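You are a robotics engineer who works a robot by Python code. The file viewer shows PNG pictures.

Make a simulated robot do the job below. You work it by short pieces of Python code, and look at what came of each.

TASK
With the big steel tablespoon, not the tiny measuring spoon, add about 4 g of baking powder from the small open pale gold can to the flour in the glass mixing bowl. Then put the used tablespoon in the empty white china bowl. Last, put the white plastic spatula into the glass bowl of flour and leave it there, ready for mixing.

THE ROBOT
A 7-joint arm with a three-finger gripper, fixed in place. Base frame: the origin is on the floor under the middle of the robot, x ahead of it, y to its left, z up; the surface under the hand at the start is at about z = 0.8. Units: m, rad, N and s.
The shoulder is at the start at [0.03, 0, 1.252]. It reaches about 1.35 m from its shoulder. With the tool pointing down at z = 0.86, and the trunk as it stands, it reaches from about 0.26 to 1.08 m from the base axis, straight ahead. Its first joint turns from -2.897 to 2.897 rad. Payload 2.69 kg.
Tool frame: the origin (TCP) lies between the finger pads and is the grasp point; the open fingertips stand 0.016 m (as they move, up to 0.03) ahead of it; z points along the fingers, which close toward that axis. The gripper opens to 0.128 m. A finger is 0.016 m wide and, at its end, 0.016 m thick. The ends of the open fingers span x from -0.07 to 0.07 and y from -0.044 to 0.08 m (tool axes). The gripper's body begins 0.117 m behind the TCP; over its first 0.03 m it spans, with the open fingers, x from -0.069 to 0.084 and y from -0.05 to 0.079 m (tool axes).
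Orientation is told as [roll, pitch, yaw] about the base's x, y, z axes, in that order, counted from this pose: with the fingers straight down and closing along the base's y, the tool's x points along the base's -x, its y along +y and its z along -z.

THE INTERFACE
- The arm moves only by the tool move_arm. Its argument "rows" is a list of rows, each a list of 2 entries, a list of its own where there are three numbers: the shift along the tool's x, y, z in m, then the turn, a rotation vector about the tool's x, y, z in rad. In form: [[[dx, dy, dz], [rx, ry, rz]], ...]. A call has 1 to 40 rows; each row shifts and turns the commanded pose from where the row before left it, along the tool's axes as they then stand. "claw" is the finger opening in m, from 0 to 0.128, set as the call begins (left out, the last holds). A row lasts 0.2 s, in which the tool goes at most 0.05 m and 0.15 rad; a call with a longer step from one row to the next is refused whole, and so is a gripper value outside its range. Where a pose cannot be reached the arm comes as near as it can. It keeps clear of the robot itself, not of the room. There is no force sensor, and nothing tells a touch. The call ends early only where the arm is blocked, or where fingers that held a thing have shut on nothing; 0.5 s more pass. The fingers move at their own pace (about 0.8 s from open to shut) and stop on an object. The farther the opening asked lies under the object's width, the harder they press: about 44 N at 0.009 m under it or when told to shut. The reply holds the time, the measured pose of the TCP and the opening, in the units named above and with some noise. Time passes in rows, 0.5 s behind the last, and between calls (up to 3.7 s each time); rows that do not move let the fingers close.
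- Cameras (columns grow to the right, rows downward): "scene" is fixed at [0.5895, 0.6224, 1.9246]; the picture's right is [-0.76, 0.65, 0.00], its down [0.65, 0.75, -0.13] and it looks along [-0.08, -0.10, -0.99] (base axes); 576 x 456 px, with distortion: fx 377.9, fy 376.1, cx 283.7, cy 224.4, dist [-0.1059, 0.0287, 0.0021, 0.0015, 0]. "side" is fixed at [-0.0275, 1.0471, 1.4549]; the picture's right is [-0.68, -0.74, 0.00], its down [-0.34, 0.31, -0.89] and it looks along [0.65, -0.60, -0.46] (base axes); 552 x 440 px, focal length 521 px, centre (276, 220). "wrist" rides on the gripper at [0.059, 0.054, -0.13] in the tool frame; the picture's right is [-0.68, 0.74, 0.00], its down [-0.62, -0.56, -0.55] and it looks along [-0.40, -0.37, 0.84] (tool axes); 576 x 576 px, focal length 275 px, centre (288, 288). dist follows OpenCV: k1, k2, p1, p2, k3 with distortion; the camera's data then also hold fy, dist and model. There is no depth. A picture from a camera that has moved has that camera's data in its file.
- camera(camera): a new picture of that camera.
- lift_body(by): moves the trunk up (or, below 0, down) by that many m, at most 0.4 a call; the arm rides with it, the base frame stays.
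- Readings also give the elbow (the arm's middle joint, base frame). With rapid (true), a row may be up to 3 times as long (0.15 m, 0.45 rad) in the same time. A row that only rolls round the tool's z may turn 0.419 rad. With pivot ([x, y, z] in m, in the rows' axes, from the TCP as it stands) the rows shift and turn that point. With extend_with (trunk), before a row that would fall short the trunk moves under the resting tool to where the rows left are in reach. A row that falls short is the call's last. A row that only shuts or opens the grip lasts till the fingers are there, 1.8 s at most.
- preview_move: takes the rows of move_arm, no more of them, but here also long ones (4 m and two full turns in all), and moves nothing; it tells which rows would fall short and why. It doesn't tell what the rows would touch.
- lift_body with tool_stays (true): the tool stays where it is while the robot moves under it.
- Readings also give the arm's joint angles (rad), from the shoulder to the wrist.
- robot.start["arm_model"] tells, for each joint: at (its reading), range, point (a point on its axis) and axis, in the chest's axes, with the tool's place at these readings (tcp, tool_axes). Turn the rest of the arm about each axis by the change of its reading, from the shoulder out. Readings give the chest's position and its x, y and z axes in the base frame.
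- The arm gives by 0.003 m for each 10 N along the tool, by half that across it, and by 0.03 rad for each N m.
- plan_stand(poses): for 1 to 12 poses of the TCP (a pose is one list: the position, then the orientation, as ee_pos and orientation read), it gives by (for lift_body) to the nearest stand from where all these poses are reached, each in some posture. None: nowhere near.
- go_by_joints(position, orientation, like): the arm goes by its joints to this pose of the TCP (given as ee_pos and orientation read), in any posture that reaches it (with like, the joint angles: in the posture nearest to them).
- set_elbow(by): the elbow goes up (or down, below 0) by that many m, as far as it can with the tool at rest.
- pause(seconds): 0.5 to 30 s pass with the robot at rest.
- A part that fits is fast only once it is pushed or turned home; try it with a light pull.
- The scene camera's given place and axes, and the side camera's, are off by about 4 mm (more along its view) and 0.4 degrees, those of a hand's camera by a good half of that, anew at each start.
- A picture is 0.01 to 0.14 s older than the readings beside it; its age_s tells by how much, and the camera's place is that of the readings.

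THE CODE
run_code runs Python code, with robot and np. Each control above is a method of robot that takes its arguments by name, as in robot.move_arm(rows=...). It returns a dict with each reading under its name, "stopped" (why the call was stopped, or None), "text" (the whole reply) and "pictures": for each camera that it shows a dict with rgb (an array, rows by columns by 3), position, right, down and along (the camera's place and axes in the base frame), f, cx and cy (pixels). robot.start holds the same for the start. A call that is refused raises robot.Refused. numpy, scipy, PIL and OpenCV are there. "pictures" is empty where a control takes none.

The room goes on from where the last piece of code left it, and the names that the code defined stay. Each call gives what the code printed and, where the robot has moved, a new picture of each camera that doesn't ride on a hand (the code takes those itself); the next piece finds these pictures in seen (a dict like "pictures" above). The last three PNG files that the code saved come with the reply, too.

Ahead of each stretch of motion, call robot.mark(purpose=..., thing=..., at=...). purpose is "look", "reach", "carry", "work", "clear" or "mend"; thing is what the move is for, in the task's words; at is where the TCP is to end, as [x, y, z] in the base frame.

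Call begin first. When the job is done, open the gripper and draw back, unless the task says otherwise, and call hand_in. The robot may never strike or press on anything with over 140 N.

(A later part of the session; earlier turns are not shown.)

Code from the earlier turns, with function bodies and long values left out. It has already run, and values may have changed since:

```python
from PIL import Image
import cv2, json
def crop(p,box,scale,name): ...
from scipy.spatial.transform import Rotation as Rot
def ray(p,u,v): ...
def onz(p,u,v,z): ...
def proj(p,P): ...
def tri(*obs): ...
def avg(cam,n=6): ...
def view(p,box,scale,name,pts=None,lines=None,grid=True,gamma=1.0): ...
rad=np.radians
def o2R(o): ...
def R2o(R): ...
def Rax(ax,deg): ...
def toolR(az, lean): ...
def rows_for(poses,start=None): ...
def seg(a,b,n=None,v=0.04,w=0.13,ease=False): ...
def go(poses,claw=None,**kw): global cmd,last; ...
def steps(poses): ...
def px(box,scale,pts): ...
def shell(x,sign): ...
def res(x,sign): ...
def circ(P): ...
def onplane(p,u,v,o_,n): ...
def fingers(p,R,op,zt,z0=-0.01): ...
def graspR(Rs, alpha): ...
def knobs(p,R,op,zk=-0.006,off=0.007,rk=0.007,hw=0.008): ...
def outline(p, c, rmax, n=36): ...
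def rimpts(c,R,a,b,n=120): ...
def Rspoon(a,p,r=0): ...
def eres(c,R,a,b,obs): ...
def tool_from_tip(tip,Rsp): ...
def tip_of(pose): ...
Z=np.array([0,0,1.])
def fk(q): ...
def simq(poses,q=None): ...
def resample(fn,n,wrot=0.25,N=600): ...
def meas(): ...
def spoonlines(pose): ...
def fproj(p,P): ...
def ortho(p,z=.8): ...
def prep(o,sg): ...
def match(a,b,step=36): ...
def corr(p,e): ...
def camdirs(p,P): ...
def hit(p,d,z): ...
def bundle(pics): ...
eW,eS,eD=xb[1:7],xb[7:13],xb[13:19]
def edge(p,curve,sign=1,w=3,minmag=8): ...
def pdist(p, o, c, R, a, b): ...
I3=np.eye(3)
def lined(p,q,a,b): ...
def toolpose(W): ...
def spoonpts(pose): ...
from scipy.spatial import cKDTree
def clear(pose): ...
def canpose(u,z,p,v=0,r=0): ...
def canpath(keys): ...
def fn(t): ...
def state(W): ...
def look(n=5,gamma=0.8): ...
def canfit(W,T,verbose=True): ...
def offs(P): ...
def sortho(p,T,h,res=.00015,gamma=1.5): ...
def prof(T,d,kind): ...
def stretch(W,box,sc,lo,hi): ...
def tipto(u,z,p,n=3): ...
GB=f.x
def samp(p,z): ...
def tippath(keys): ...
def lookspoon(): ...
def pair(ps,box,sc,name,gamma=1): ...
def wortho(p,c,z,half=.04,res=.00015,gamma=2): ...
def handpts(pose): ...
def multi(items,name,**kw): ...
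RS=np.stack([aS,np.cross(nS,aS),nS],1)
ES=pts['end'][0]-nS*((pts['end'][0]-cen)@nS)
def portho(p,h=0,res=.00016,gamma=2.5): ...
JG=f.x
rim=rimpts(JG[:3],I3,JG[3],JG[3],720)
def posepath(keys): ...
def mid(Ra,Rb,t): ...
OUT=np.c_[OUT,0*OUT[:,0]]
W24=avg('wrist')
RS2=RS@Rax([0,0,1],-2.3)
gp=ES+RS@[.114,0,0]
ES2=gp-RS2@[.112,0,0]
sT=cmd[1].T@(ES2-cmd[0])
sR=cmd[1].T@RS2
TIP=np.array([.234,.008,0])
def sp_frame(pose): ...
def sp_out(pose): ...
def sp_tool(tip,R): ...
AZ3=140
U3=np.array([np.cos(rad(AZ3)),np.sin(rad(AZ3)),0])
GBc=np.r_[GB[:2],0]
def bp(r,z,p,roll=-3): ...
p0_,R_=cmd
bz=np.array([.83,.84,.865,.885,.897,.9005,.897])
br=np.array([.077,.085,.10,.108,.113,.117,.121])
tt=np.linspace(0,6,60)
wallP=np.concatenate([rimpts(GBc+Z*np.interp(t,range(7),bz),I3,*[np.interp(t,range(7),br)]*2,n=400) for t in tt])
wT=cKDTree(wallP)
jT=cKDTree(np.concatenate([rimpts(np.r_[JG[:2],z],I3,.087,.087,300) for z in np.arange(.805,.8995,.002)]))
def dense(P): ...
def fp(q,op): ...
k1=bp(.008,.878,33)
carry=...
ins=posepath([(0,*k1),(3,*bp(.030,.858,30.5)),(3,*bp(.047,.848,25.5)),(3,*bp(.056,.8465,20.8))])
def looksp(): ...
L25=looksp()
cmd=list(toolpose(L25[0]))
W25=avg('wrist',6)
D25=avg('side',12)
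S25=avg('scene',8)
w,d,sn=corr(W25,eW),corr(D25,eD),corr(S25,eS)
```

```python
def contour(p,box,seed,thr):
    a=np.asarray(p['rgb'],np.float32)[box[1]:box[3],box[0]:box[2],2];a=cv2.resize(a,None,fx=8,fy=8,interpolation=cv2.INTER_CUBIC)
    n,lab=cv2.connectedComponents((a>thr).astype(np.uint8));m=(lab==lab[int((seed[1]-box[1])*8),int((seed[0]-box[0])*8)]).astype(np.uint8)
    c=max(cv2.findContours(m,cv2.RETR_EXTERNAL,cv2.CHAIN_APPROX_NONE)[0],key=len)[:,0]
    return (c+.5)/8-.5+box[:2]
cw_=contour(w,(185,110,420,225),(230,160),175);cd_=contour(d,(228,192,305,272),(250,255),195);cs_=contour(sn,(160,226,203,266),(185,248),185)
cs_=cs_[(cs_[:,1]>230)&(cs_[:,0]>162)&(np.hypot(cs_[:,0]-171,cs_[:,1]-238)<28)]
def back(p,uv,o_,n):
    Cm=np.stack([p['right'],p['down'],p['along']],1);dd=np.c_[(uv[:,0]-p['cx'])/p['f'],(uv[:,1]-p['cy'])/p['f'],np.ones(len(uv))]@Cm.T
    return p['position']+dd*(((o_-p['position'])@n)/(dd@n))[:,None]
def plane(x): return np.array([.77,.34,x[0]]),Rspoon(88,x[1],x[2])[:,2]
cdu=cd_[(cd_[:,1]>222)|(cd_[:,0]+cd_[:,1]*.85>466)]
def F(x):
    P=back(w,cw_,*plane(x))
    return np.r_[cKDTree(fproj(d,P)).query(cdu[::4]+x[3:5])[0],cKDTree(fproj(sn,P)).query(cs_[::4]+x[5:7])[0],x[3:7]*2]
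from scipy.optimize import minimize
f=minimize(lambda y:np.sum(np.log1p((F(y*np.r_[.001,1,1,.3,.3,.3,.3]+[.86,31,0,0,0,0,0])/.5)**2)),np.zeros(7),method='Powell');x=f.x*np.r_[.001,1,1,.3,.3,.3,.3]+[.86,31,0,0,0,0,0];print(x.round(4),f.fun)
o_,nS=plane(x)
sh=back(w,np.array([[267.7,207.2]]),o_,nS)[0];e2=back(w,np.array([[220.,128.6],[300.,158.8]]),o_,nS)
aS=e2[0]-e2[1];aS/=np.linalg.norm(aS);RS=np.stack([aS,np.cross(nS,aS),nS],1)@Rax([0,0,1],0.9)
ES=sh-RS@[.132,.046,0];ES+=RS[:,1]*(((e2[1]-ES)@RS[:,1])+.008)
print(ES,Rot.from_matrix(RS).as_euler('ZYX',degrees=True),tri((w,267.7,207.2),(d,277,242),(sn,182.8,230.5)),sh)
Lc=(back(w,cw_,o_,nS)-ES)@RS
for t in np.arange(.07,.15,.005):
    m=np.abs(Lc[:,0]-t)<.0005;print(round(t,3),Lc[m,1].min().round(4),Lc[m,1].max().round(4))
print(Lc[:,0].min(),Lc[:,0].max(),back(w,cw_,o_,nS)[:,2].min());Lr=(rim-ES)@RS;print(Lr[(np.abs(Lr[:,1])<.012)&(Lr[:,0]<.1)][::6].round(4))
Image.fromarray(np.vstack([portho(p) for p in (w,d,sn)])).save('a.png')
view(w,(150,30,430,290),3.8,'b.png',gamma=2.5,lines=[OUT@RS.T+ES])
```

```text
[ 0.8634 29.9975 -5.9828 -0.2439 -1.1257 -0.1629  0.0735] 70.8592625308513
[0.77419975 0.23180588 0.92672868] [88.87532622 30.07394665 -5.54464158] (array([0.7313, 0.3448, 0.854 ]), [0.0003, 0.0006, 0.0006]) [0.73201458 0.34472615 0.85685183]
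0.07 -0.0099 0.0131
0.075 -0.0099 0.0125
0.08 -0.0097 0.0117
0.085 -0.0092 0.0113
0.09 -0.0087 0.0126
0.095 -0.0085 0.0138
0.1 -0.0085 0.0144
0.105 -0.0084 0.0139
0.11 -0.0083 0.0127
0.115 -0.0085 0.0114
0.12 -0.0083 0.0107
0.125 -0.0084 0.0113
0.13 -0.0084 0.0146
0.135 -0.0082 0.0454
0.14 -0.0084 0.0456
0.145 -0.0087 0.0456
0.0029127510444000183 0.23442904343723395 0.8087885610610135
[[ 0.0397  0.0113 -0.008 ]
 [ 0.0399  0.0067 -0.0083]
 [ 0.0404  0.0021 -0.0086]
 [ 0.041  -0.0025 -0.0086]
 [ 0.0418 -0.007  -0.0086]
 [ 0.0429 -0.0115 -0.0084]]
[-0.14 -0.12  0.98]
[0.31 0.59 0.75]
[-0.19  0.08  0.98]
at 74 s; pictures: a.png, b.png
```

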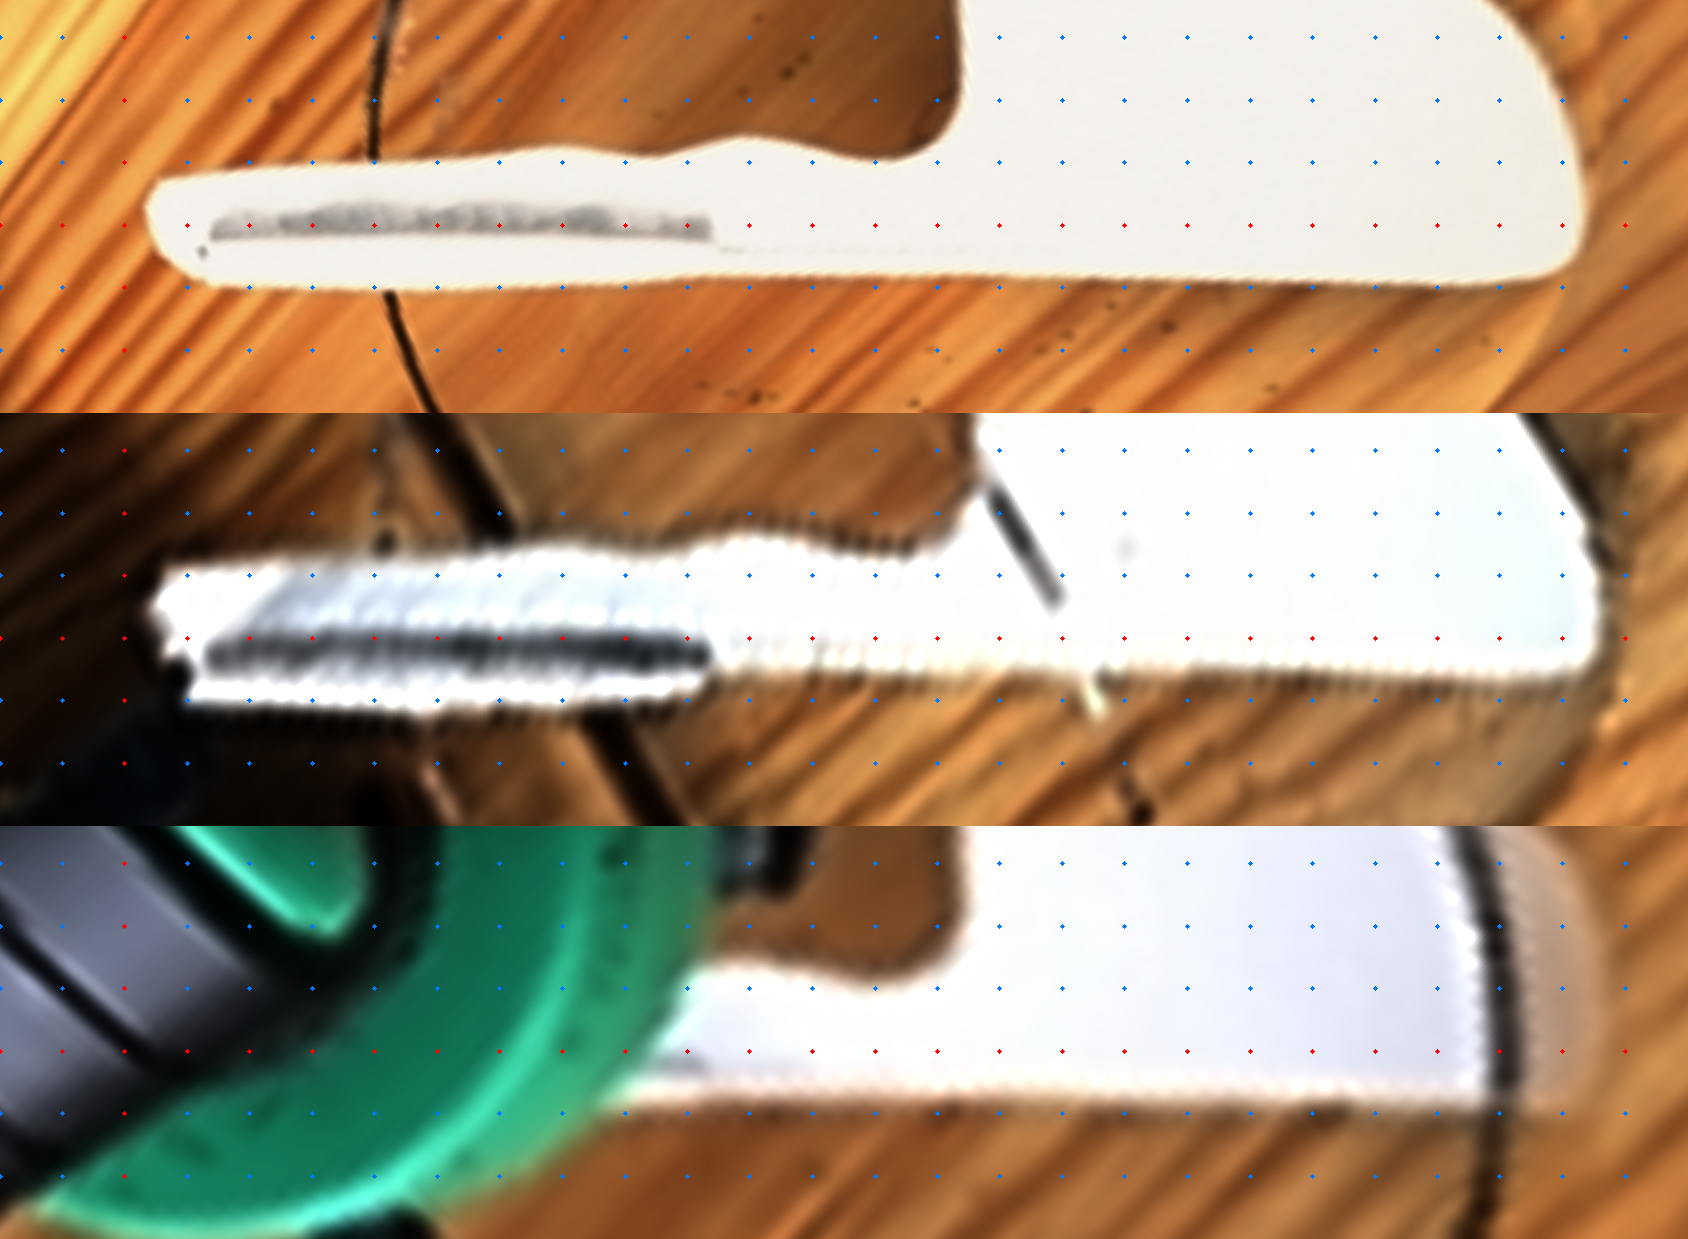

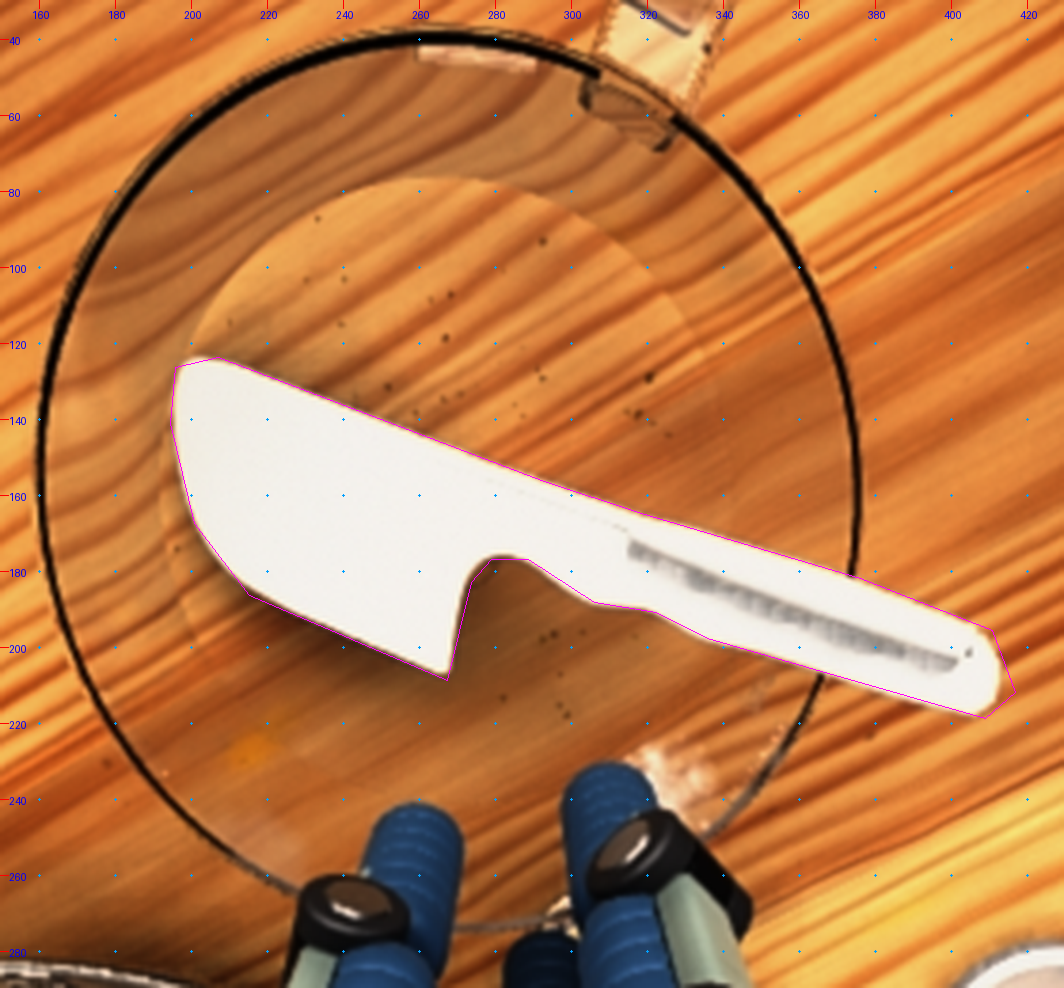

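```python
f=minimize(lambda y:np.sum(np.log1p((F(np.r_[y*np.r_[.001,1,1]+[.86,30,-6],0,0,0,0])/.5)**2)),np.zeros(3),method='Powell');x=f.x*np.r_[.001,1,1]+[.86,30,-6];print(x.round(4),f.fun)
o_,nS=plane(x)
sh=back(w,np.array([[267.7,207.2]]),o_,nS)[0];e2=back(w,np.array([[220.,128.6],[300.,158.8]]),o_,nS)
aS=e2[0]-e2[1];aS/=np.linalg.norm(aS);RS=np.stack([aS,np.cross(nS,aS),nS],1)@Rax([0,0,1],0.9)
ES=sh-RS@[.132,.046,0];ES+=RS[:,1]*(((e2[1]-ES)@RS[:,1])+.008);print(ES,Rot.from_matrix(RS).as_euler('ZYX',degrees=True))
Rm_=graspR(RS,80)@Rax([0,0,1],180)
G3=ES+RS@[.120,-.0052,-.001]-Rm_[:,2]*.005
for a_ in (0,120,240):
    R=Rm_@Rax([0,0,1],a_);rv=Rot.from_matrix(R@cmd[1].T).as_rotvec();print(a_,np.degrees(rv).round())
    if 1<rv[2]<2.2:Rg3=R
Pre3=G3-Rg3[:,2]*.06
p0_,R_=cmd
path=posepath([(0,p0_,R_),(9,Pre3-Rg3[:,2]*.04+[-.005,-.012,0],mid(R_,Rg3,.74)),(4,Pre3,Rg3)])
for q,j in zip(path+[(G3,Rg3)],simq(path+[(G3,Rg3)])): print(q[0].round(3),jT.query(fp(q,.046))[0].min().round(4),cKDTree(dense(OUT@RS.T+ES)).query(fp(q,.046))[0].min().round(4),j.round(2))
print(steps(path));pv=robot.preview_move(rows=rows_for(path+[(G3,Rg3)]))['text'];print(pv)
```

```text
[ 0.8601 29.7895 -5.4701] 82.96112177140535
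[0.77420745 0.2311953  0.92317672] [88.87649798 29.85940357 -5.03419993]
0 [   9.  -28. -145.]
120 [-23.  20.  88.]
240 [-14.  -3. -29.]
[0.729 0.337 1.003] 0.0767 0.0928 [-0.49  0.52  0.39  1.49 -0.16  0.69  2.56]
[0.736 0.341 1.   ] 0.0771 0.0936 [-0.49  0.55  0.38  1.45 -0.17  0.73  2.43]
[0.742 0.346 0.996] 0.077 0.0899 [-0.5   0.59  0.36  1.42 -0.18  0.78  2.31]
[0.748 0.349 0.992] 0.0732 0.0848 [-0.5   0.62  0.35  1.39 -0.2   0.81  2.19]
[0.753 0.353 0.986] 0.0694 0.0799 [-0.51  0.65  0.34  1.36 -0.22  0.85  2.07]
[0.757 0.355 0.981] 0.0662 0.0752 [-0.52  0.68  0.33  1.34 -0.24  0.87  1.97]
[0.761 0.357 0.974] 0.0636 0.0707 [-0.52  0.7   0.32  1.32 -0.26  0.9   1.87]
[0.765 0.358 0.968] 0.06 0.0663 [-0.53  0.73  0.31  1.3  -0.29  0.92  1.77]
[0.768 0.359 0.961] 0.0533 0.061 [-0.54  0.75  0.31  1.29 -0.32  0.93  1.67]
[0.771 0.358 0.954] 0.0473 0.0548 [-0.54  0.77  0.3   1.27 -0.34  0.94  1.58]
[0.773 0.358 0.945] 0.0425 0.0476 [-0.55  0.78  0.3   1.27 -0.37  0.94  1.5 ]
[0.775 0.358 0.935] 0.0403 0.0397 [-0.55  0.8   0.3   1.26 -0.4   0.94  1.43]
[0.776 0.357 0.924] 0.0357 0.0314 [-0.56  0.82  0.3   1.25 -0.42  0.93  1.35]
[0.781 0.337 0.868] 0.0204 0.0047 [-0.53  0.87  0.33  1.24 -0.45  0.87  1.37]
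(13, np.float64(0.01077194161823618), np.float64(0.1512877568429712))
every row is in reach
at 74 s; pictures: scene, side
```

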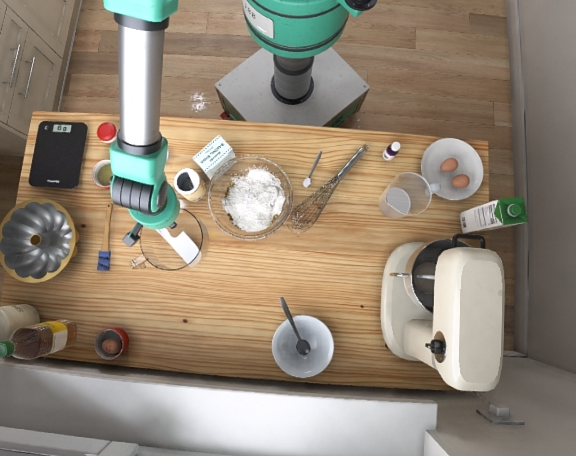

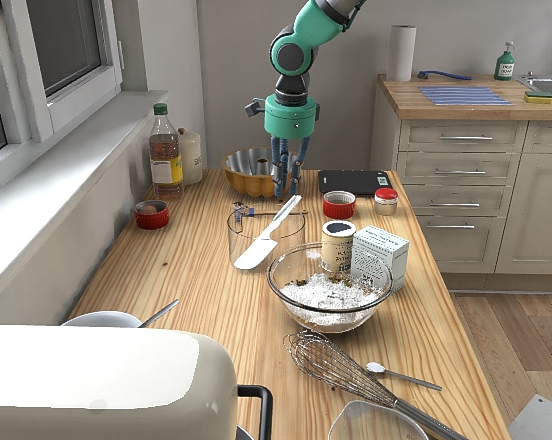

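```python
path=posepath([(0,p0_,R_),(10,Pre3-Rg3[:,2]*.04+[-.005,-.012,0],mid(R_,Rg3,.74)),(4,Pre3,Rg3)])
robot.mark(purpose='mend',thing='white plastic spatula',at=G3.tolist())
go(path,claw=0.046)
W26=avg('wrist');T26=toolpose(W26);print('cam-derived err',(T26[0]-cmd[0]).round(4),Rot.from_matrix(T26[1]@cmd[1].T).as_rotvec().round(4))
view(corr(W26,eW),(70,60,500,500),2.4,'a.png',gamma=2,lines=[OUT@RS.T+ES,rim]+fingers(T26[0]+T26[1][:,2]*.06,T26[1],.046,.005,.005))
```

```text
time: 77.1
ee_pos: [0.7759, 0.3566, 0.9237]
orientation: [-0.275, -0.239, -0.48]
opening: 0.0456
joint angles: [-0.559, 0.808, 0.319, 1.246, -0.426, 0.937, 1.356]
elbow: [0.4275, 0.2478, 1.5214]
joints allow a turn about the tool's z of: [1.571, -4.363]
trunk travel left (down, up): [-0.2, 0.15]
chest position: [-0.0009, -0.0001, 1.252]
chest axes: [[1.0, 0.0003, -0.0001], [-0.0003, 1.0, 0.0001], [0.0001, -0.0001, 1.0]]
stopped None err [-0.0004 -0.0003 -0.0002] [-0.007  0.003 -0.001]
cam-derived err [ 0.0003 -0.0002 -0.    ] [-0.0039  0.003  -0.0029]
at 77 s; pictures: scene, side, a.png
```

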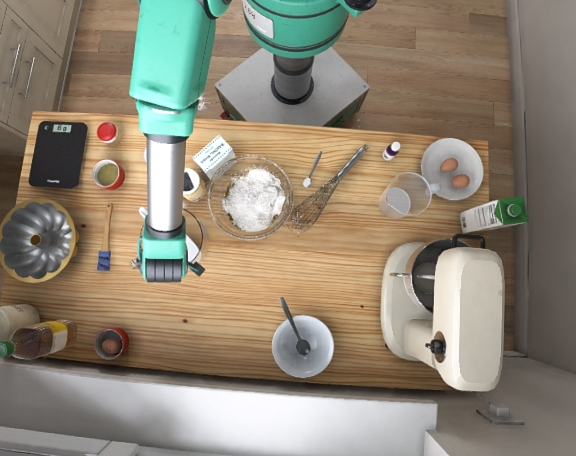

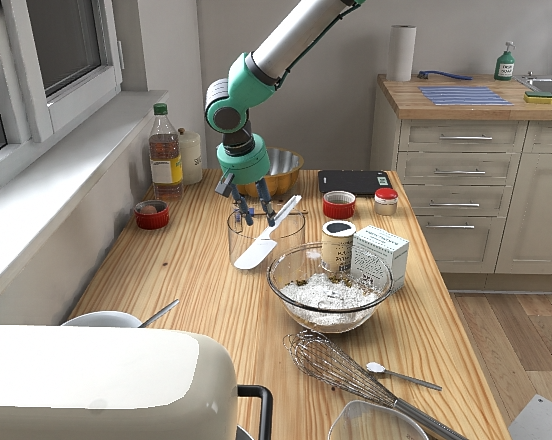

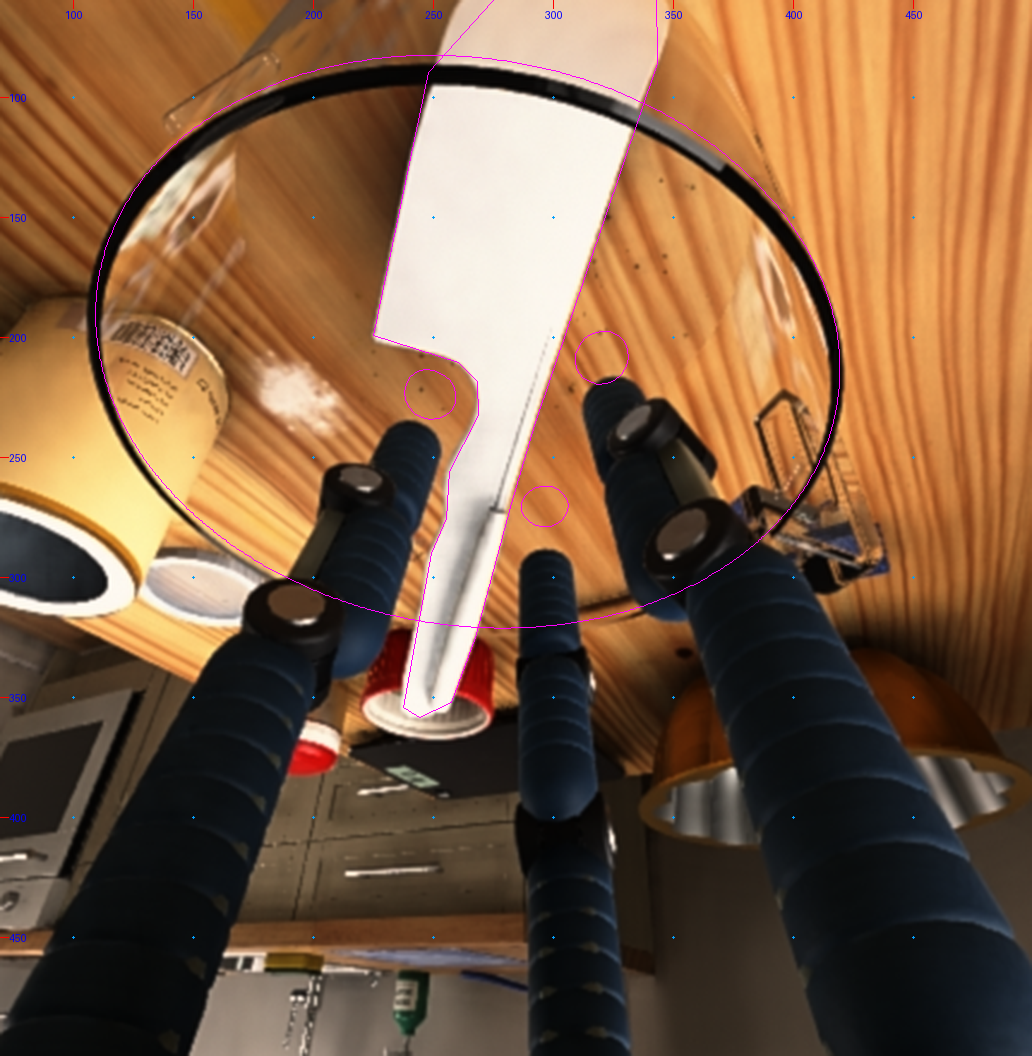

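```python
G3=G3-RS[:,0]*.001
go(seg(cmd,[G3,Rg3],n=5,ease=True))
W27=avg('wrist',2)
go([cmd]*3,claw=0.026)
W28=avg('wrist',3);D28=avg('side',6)
multi([(corr(W27,eW),(180,120,390,400),4),(corr(W28,eW),(180,120,390,400),4)],'a.png',gamma=1.3,lines=[OUT@RS.T+ES])
view(corr(D28,eD),(220,180,320,285),9,'b.png',gamma=1.,lines=[OUT@RS.T+ES])
```

```text
time: 78.6
ee_pos: [0.7801, 0.3324, 0.8692]
orientation: [-0.271, -0.238, -0.477]
opening: 0.0451
joint angles: [-0.532, 0.855, 0.351, 1.234, -0.454, 0.869, 1.37]
elbow: [0.4481, 0.2453, 1.4888]
joints allow a turn about the tool's z of: [1.571, -4.363]
trunk travel left (down, up): [-0.2, 0.15]
chest position: [-0.001, 0.0001, 1.252]
chest axes: [[1.0, 0.0003, 0.0], [-0.0003, 1.0, -0.0001], [0.0, 0.0001, 1.0]]
stopped None err [-0.001  -0.0033  0.0011] [-0.003  0.002  0.003]
time: 79.7
ee_pos: [0.7804, 0.3326, 0.8688]
orientation: [-0.271, -0.238, -0.479]
opening: 0.0301
joint angles: [-0.532, 0.855, 0.351, 1.234, -0.452, 0.867, 1.368]
elbow: [0.4481, 0.2453, 1.4888]
joints allow a turn about the tool's z of: [1.571, -4.363]
trunk travel left (down, up): [-0.2, 0.15]
chest position: [-0.0009, 0.0001, 1.252]
chest axes: [[1.0, 0.0003, -0.0001], [-0.0003, 1.0, -0.0001], [0.0001, 0.0001, 1.0]]
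stopped None err [-0.0007 -0.0031  0.0007] [-0.003  0.002  0.001]
at 80 s; pictures: scene, side, a.png, b.png
```

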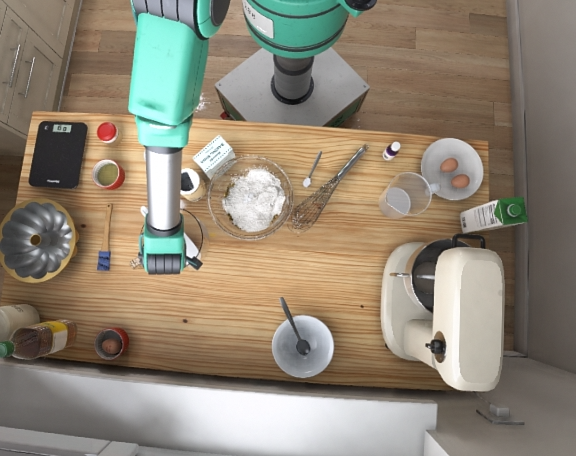

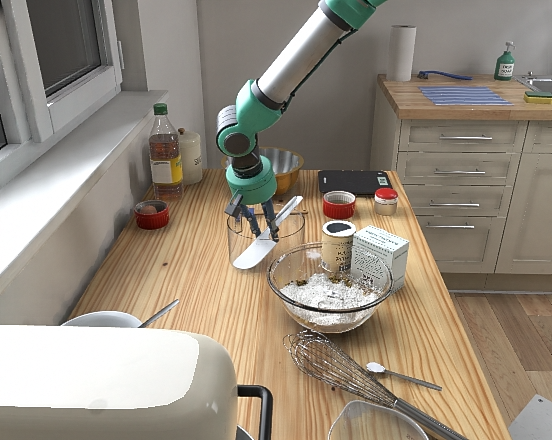

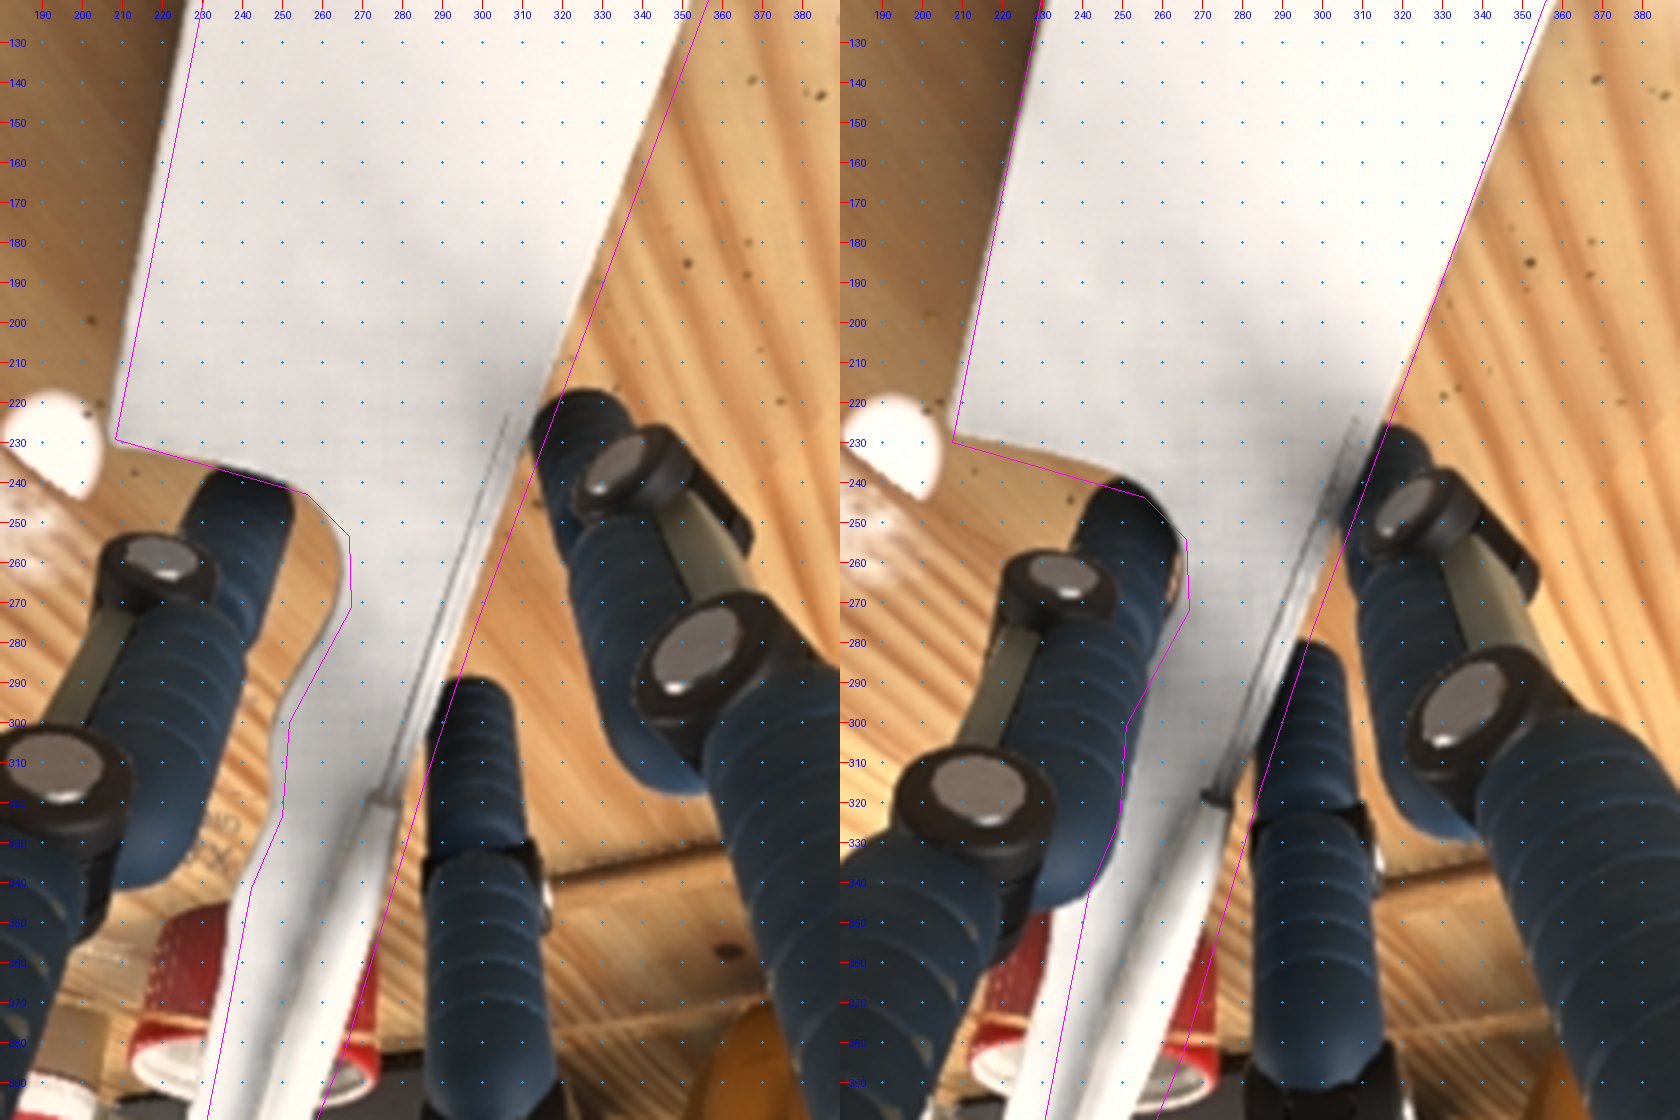

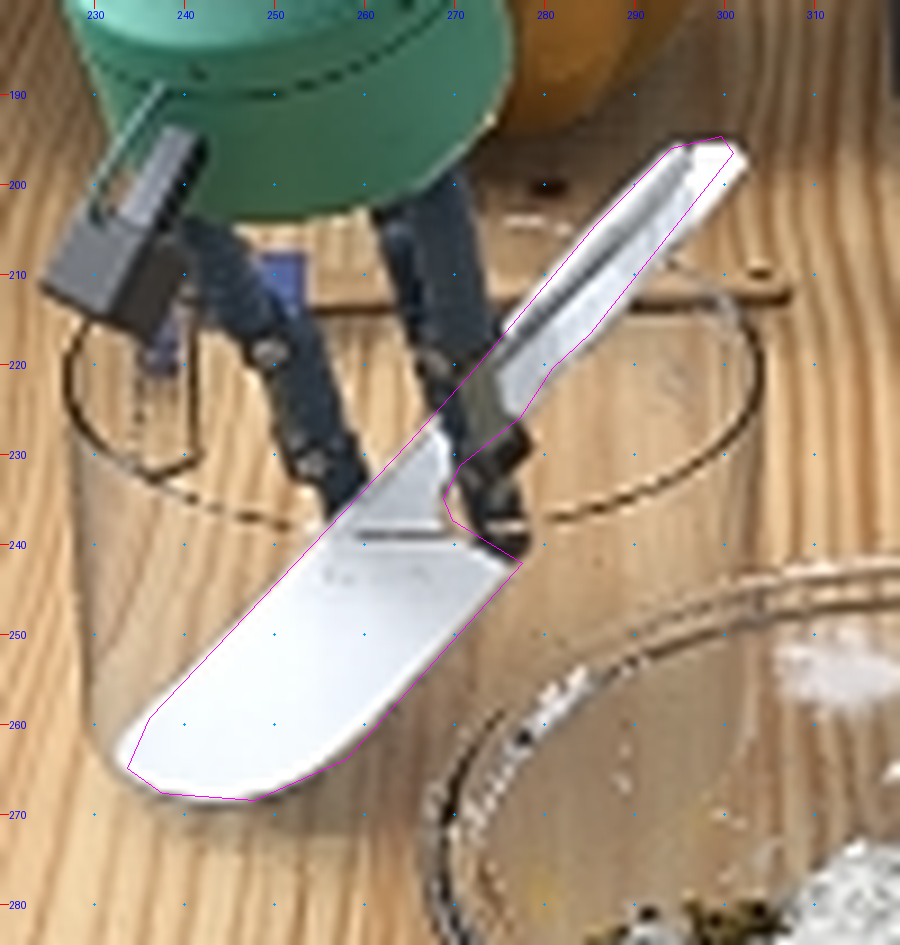

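```python
T28=toolpose(W28)
RS2=RS@Rax([0,0,1],-1.5);gp=ES+RS@[.116,.001,0];ES2=gp-RS2@[.115,0,0]
sT=T28[1].T@(ES2-T28[0]);sR=T28[1].T@RS2
DO=cmd[0]-T28[0];print(DO)
AZ3=138;U3=np.array([np.cos(rad(AZ3)),np.sin(rad(AZ3)),0])
k1=bp(.012,.88,32);p0_,R_=cmd
carry=posepath([(0,p0_,R_),(1,p0_+[0,-.004,.007],R_),(2,p0_+[0,-.007,.03],R_),(3,p0_+[-.002,-.008,.115],R_),(2,p0_+[-.035,-.003,.132],mid(R_,k1[1],.18)),(5,k1[0]+[.03,-.005,.045],mid(R_,k1[1],.87)),(3,*k1)])
ins=posepath([(0,*k1),(3,*bp(.035,.86,29.5)),(3,*bp(.05,.849,25)),(3,*bp(.058,.847,20.6))])
for q,j in zip(carry+ins,simq(carry+ins)):
    o=dense(sp_out(q));print(q[0].round(3),'low',o[:,2].min().round(3),'jug',jT.query(o)[0].min().round(4),jT.query(fp(q,.03))[0].min().round(4),'bowl',wT.query(o)[0].min().round(4),wT.query(fp(q,.03))[0].min().round(4),j[4:].round(2))
print('open',wT.query(fp(ins[-1],.042))[0].min(),steps(carry+ins))
robot.mark(purpose='carry',thing='white plastic spatula',at=ins[-1][0].tolist())
go(carry[:3])
W29=avg('wrist',3);T29=toolpose(W29)
def inhand(Ws,name):
    import os;ims=[]
    for W in Ws: view(corr(W,eW),(170,0,420,520),2.1,'t1.png',gamma=1.3,grid=False,lines=[sp_out(toolpose(W))]);ims.append(np.array(Image.open('t1.png')))
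    os.remove('t1.png');Image.fromarray(np.hstack(ims)).save(name)
inhand([W28,W29],'a.png')
```

```text
[0.00210546 0.00067439 0.00028916]
[0.781 0.332 0.875] low 0.813 jug 0.0024 0.024 bowl 0.1049 0.1101 [-0.45  0.87  1.36]
[0.781 0.33  0.885] low 0.823 jug 0.0042 0.0224 bowl 0.102 0.1097 [-0.45  0.88  1.36]
[0.781 0.329 0.898] low 0.836 jug 0.0051 0.0215 bowl 0.0983 0.1101 [-0.44  0.89  1.35]
[0.781 0.328 0.924] low 0.862 jug 0.0057 0.0236 bowl 0.0933 0.1145 [-0.44  0.91  1.34]
[0.78  0.328 0.959] low 0.897 jug 0.0062 0.0494 bowl 0.0926 0.1277 [-0.43  0.94  1.32]
[0.779 0.328 0.983] low 0.921 jug 0.0238 0.0715 bowl 0.0979 0.1357 [-0.42  0.96  1.31]
[0.767 0.329 0.995] low 0.932 jug 0.0342 0.0824 bowl 0.0893 0.1315 [-0.43  0.95  1.28]
[0.746 0.333 1.   ] low 0.937 jug 0.0381 0.0803 bowl 0.0715 0.1192 [-0.46  0.9   1.23]
[0.723 0.336 1.   ] low 0.936 jug 0.0415 0.0737 bowl 0.0497 0.1039 [-0.5   0.85  1.18]
[0.696 0.34  0.999] low 0.934 jug 0.0541 0.0684 bowl 0.0353 0.0875 [-0.55  0.78  1.12]
[0.667 0.344 0.997] low 0.932 jug 0.0721 0.0633 bowl 0.0358 0.0704 [-0.6   0.72  1.07]
[0.642 0.348 0.994] low 0.929 jug 0.0886 0.0683 bowl 0.055 0.059 [-0.65  0.66  1.03]
[0.623 0.351 0.991] low 0.925 jug 0.0993 0.0755 bowl 0.0706 0.0564 [-0.69  0.62  1.01]
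[0.61  0.353 0.982] low 0.916 jug 0.1013 0.0732 bowl 0.0708 0.0518 [-0.72  0.59  1.02]
[0.6   0.355 0.965] low 0.9 jug 0.0954 0.0647 bowl 0.0593 0.0413 [-0.77  0.56  1.04]
[0.593 0.356 0.946] low 0.88 jug 0.0846 0.056 bowl 0.0454 0.0255 [-0.81  0.53  1.07]
[0.587 0.361 0.937] low 0.872 jug 0.0811 0.057 bowl 0.0446 0.0205 [-0.8   0.52  1.08]
[0.582 0.366 0.929] low 0.866 jug 0.0772 0.0595 bowl 0.0436 0.0156 [-0.79  0.51  1.08]
[0.578 0.37  0.921] low 0.86 jug 0.0727 0.0625 bowl 0.0395 0.0132 [-0.77  0.49  1.06]
[0.575 0.373 0.914] low 0.855 jug 0.0676 0.0659 bowl 0.0344 0.0136 [-0.74  0.48  1.04]
[0.572 0.375 0.908] low 0.851 jug 0.0621 0.0692 bowl 0.0288 0.0143 [-0.69  0.45  1.  ]
[0.57  0.377 0.902] low 0.849 jug 0.0568 0.0717 bowl 0.0237 0.0147 [-0.64  0.44  0.95]
[0.569 0.378 0.898] low 0.847 jug 0.0521 0.0737 bowl 0.0193 0.0149 [-0.6   0.42  0.9 ]
[0.568 0.379 0.895] low 0.847 jug 0.048 0.0753 bowl 0.015 0.0151 [-0.54  0.4   0.84]
[0.567 0.38  0.892] low 0.847 jug 0.0447 0.0764 bowl 0.0114 0.0149 [-0.48  0.39  0.78]
open 0.01014177826932303 (25, np.float64(0.034592852093470926), np.float64(0.14139650540888327))
time: 80.8
ee_pos: [0.7802, 0.3264, 0.8967]
orientation: [-0.273, -0.238, -0.479]
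opening: 0.0301
joint angles: [-0.525, 0.812, 0.347, 1.26, -0.449, 0.887, 1.353]
elbow: [0.4365, 0.2354, 1.511]
joints allow a turn about the tool's z of: [1.571, -4.363]
trunk travel left (down, up): [-0.2, 0.15]
chest position: [0.0011, 0.0011, 1.2536]
chest axes: [[1.0, 0.0003, -0.0004], [-0.0003, 1.0, -0.0002], [0.0004, 0.0002, 1.0]]
stopped None err [-0.0009 -0.0023 -0.0014] [-0.005  0.003  0.   ]
at 81 s; pictures: scene, side, a.png
```

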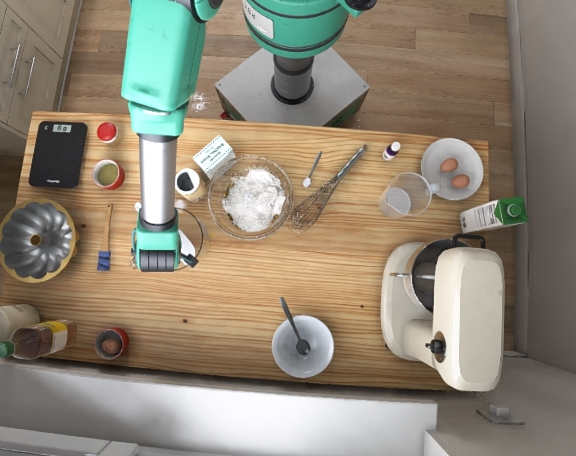

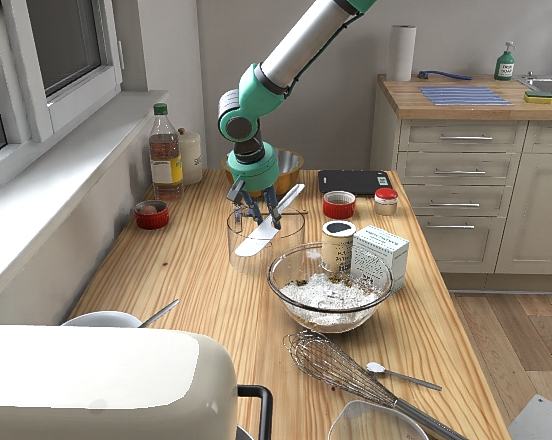

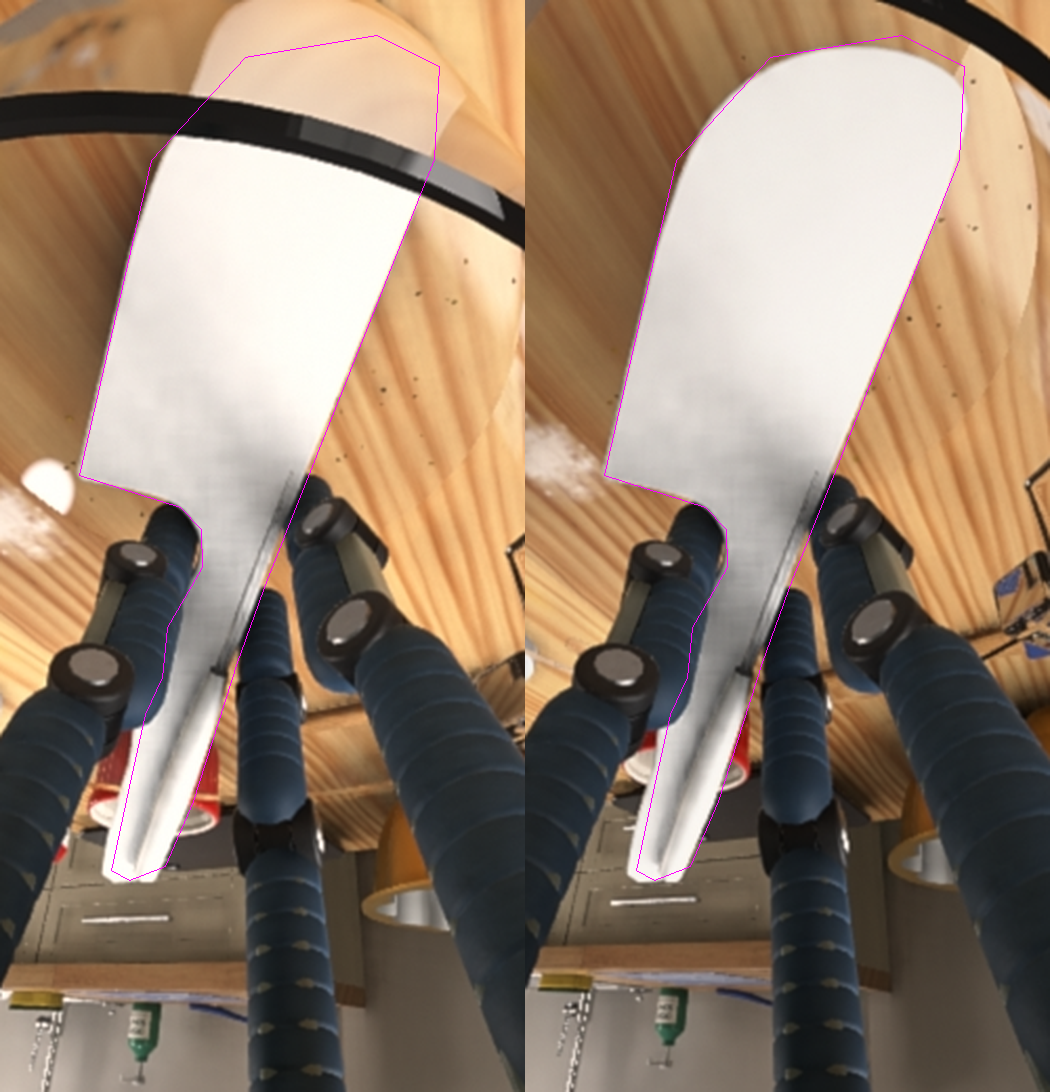

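```python
go(carry[3:])
L30=looksp();inhand([W29,L30[0]],'a.png')
```

```text
time: 84.0
ee_pos: [0.5921, 0.3544, 0.9452]
orientation: [-0.324, -0.21, 0.393]
opening: 0.0301
joint angles: [-0.717, 0.41, 0.522, 1.731, -0.806, 0.534, 1.075]
elbow: [0.301, 0.2375, 1.6371]
joints allow a turn about the tool's z of: [2.094, -4.189]
trunk travel left (down, up): [-0.2, 0.15]
chest position: [0.001, 0.0007, 1.2534]
chest axes: [[1.0, 0.0003, -0.0002], [-0.0003, 1.0, -0.0002], [0.0002, 0.0002, 1.0]]
stopped None err [-0.001  -0.0017 -0.0004] [ 0.001  0.005 -0.001]
at 84 s; pictures: scene, side, b.png, a.png
```

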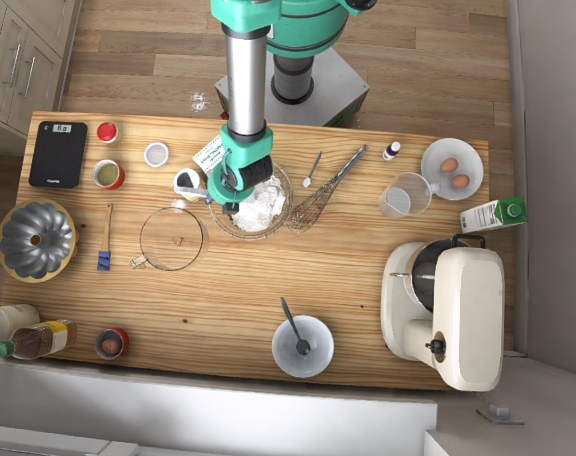

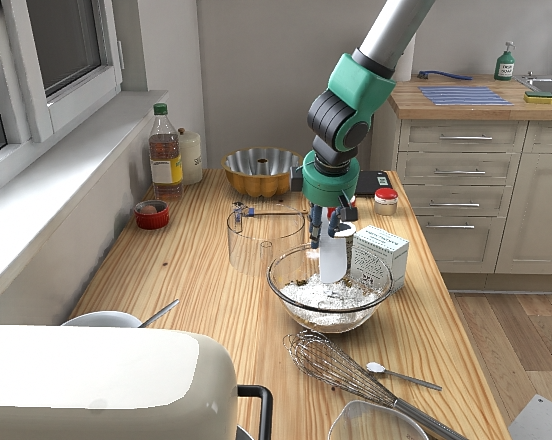

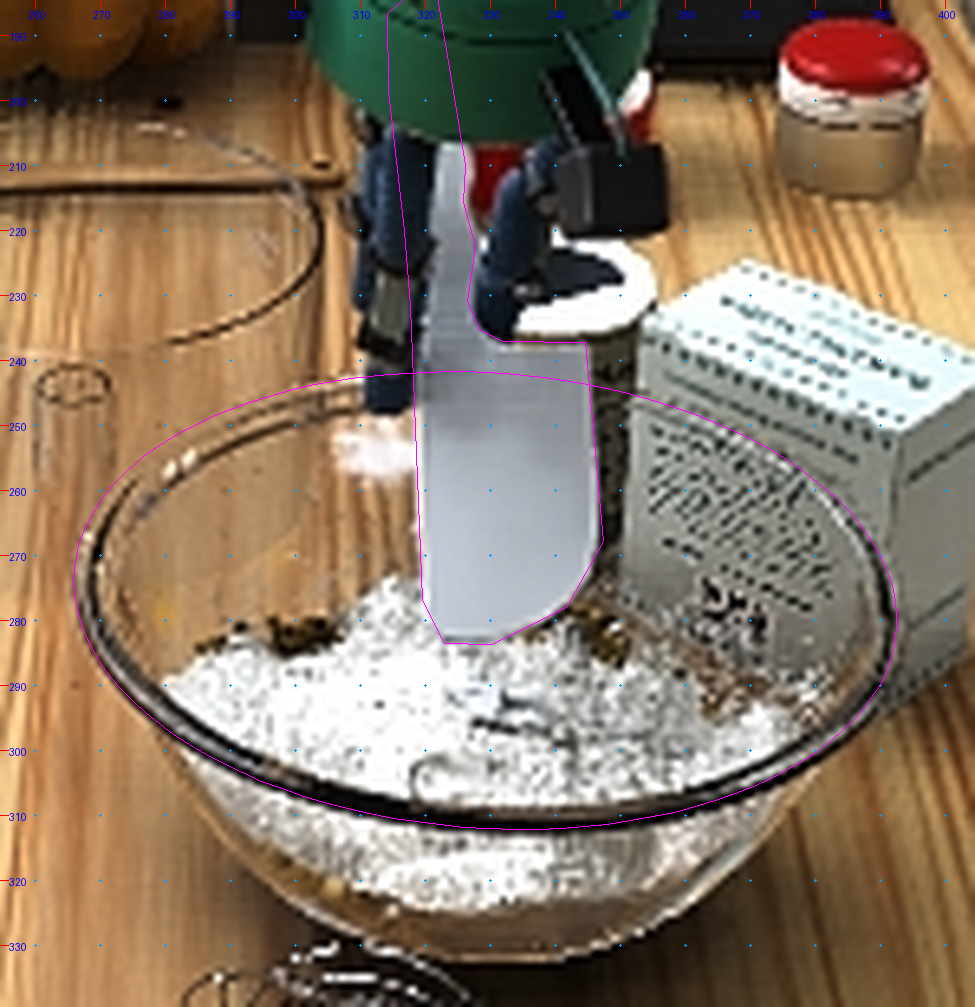

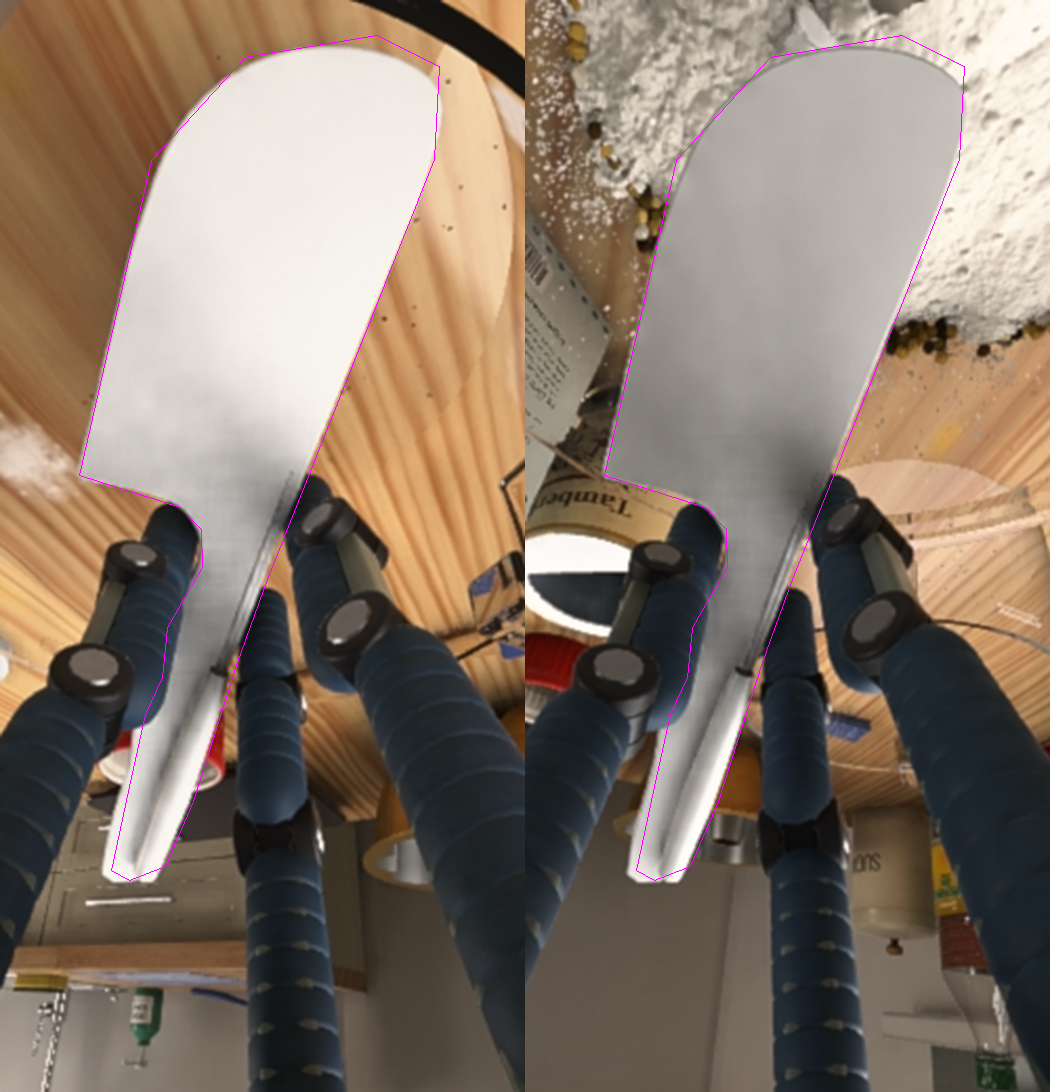

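```python
go(ins)
L31=looksp();inhand([L30[0],L31[0]],'a.png')
```

```text
time: 86.3
ee_pos: [0.5654, 0.3787, 0.8922]
orientation: [-0.148, -0.125, 0.362]
opening: 0.0301
joint angles: [-0.691, 0.503, 0.469, 1.751, -0.49, 0.389, 0.791]
elbow: [0.3278, 0.2472, 1.6141]
joints allow a turn about the tool's z of: [2.269, -3.84]
trunk travel left (down, up): [-0.2, 0.15]
chest position: [0.0007, 0.0007, 1.2534]
chest axes: [[1.0, 0.0003, 0.0001], [-0.0003, 1.0, -0.0002], [-0.0001, 0.0002, 1.0]]
stopped None err [-0.0017 -0.0008  0.0001] [-0.003  0.    -0.002]
at 91 s; pictures: scene, side, b.png, a.png
```

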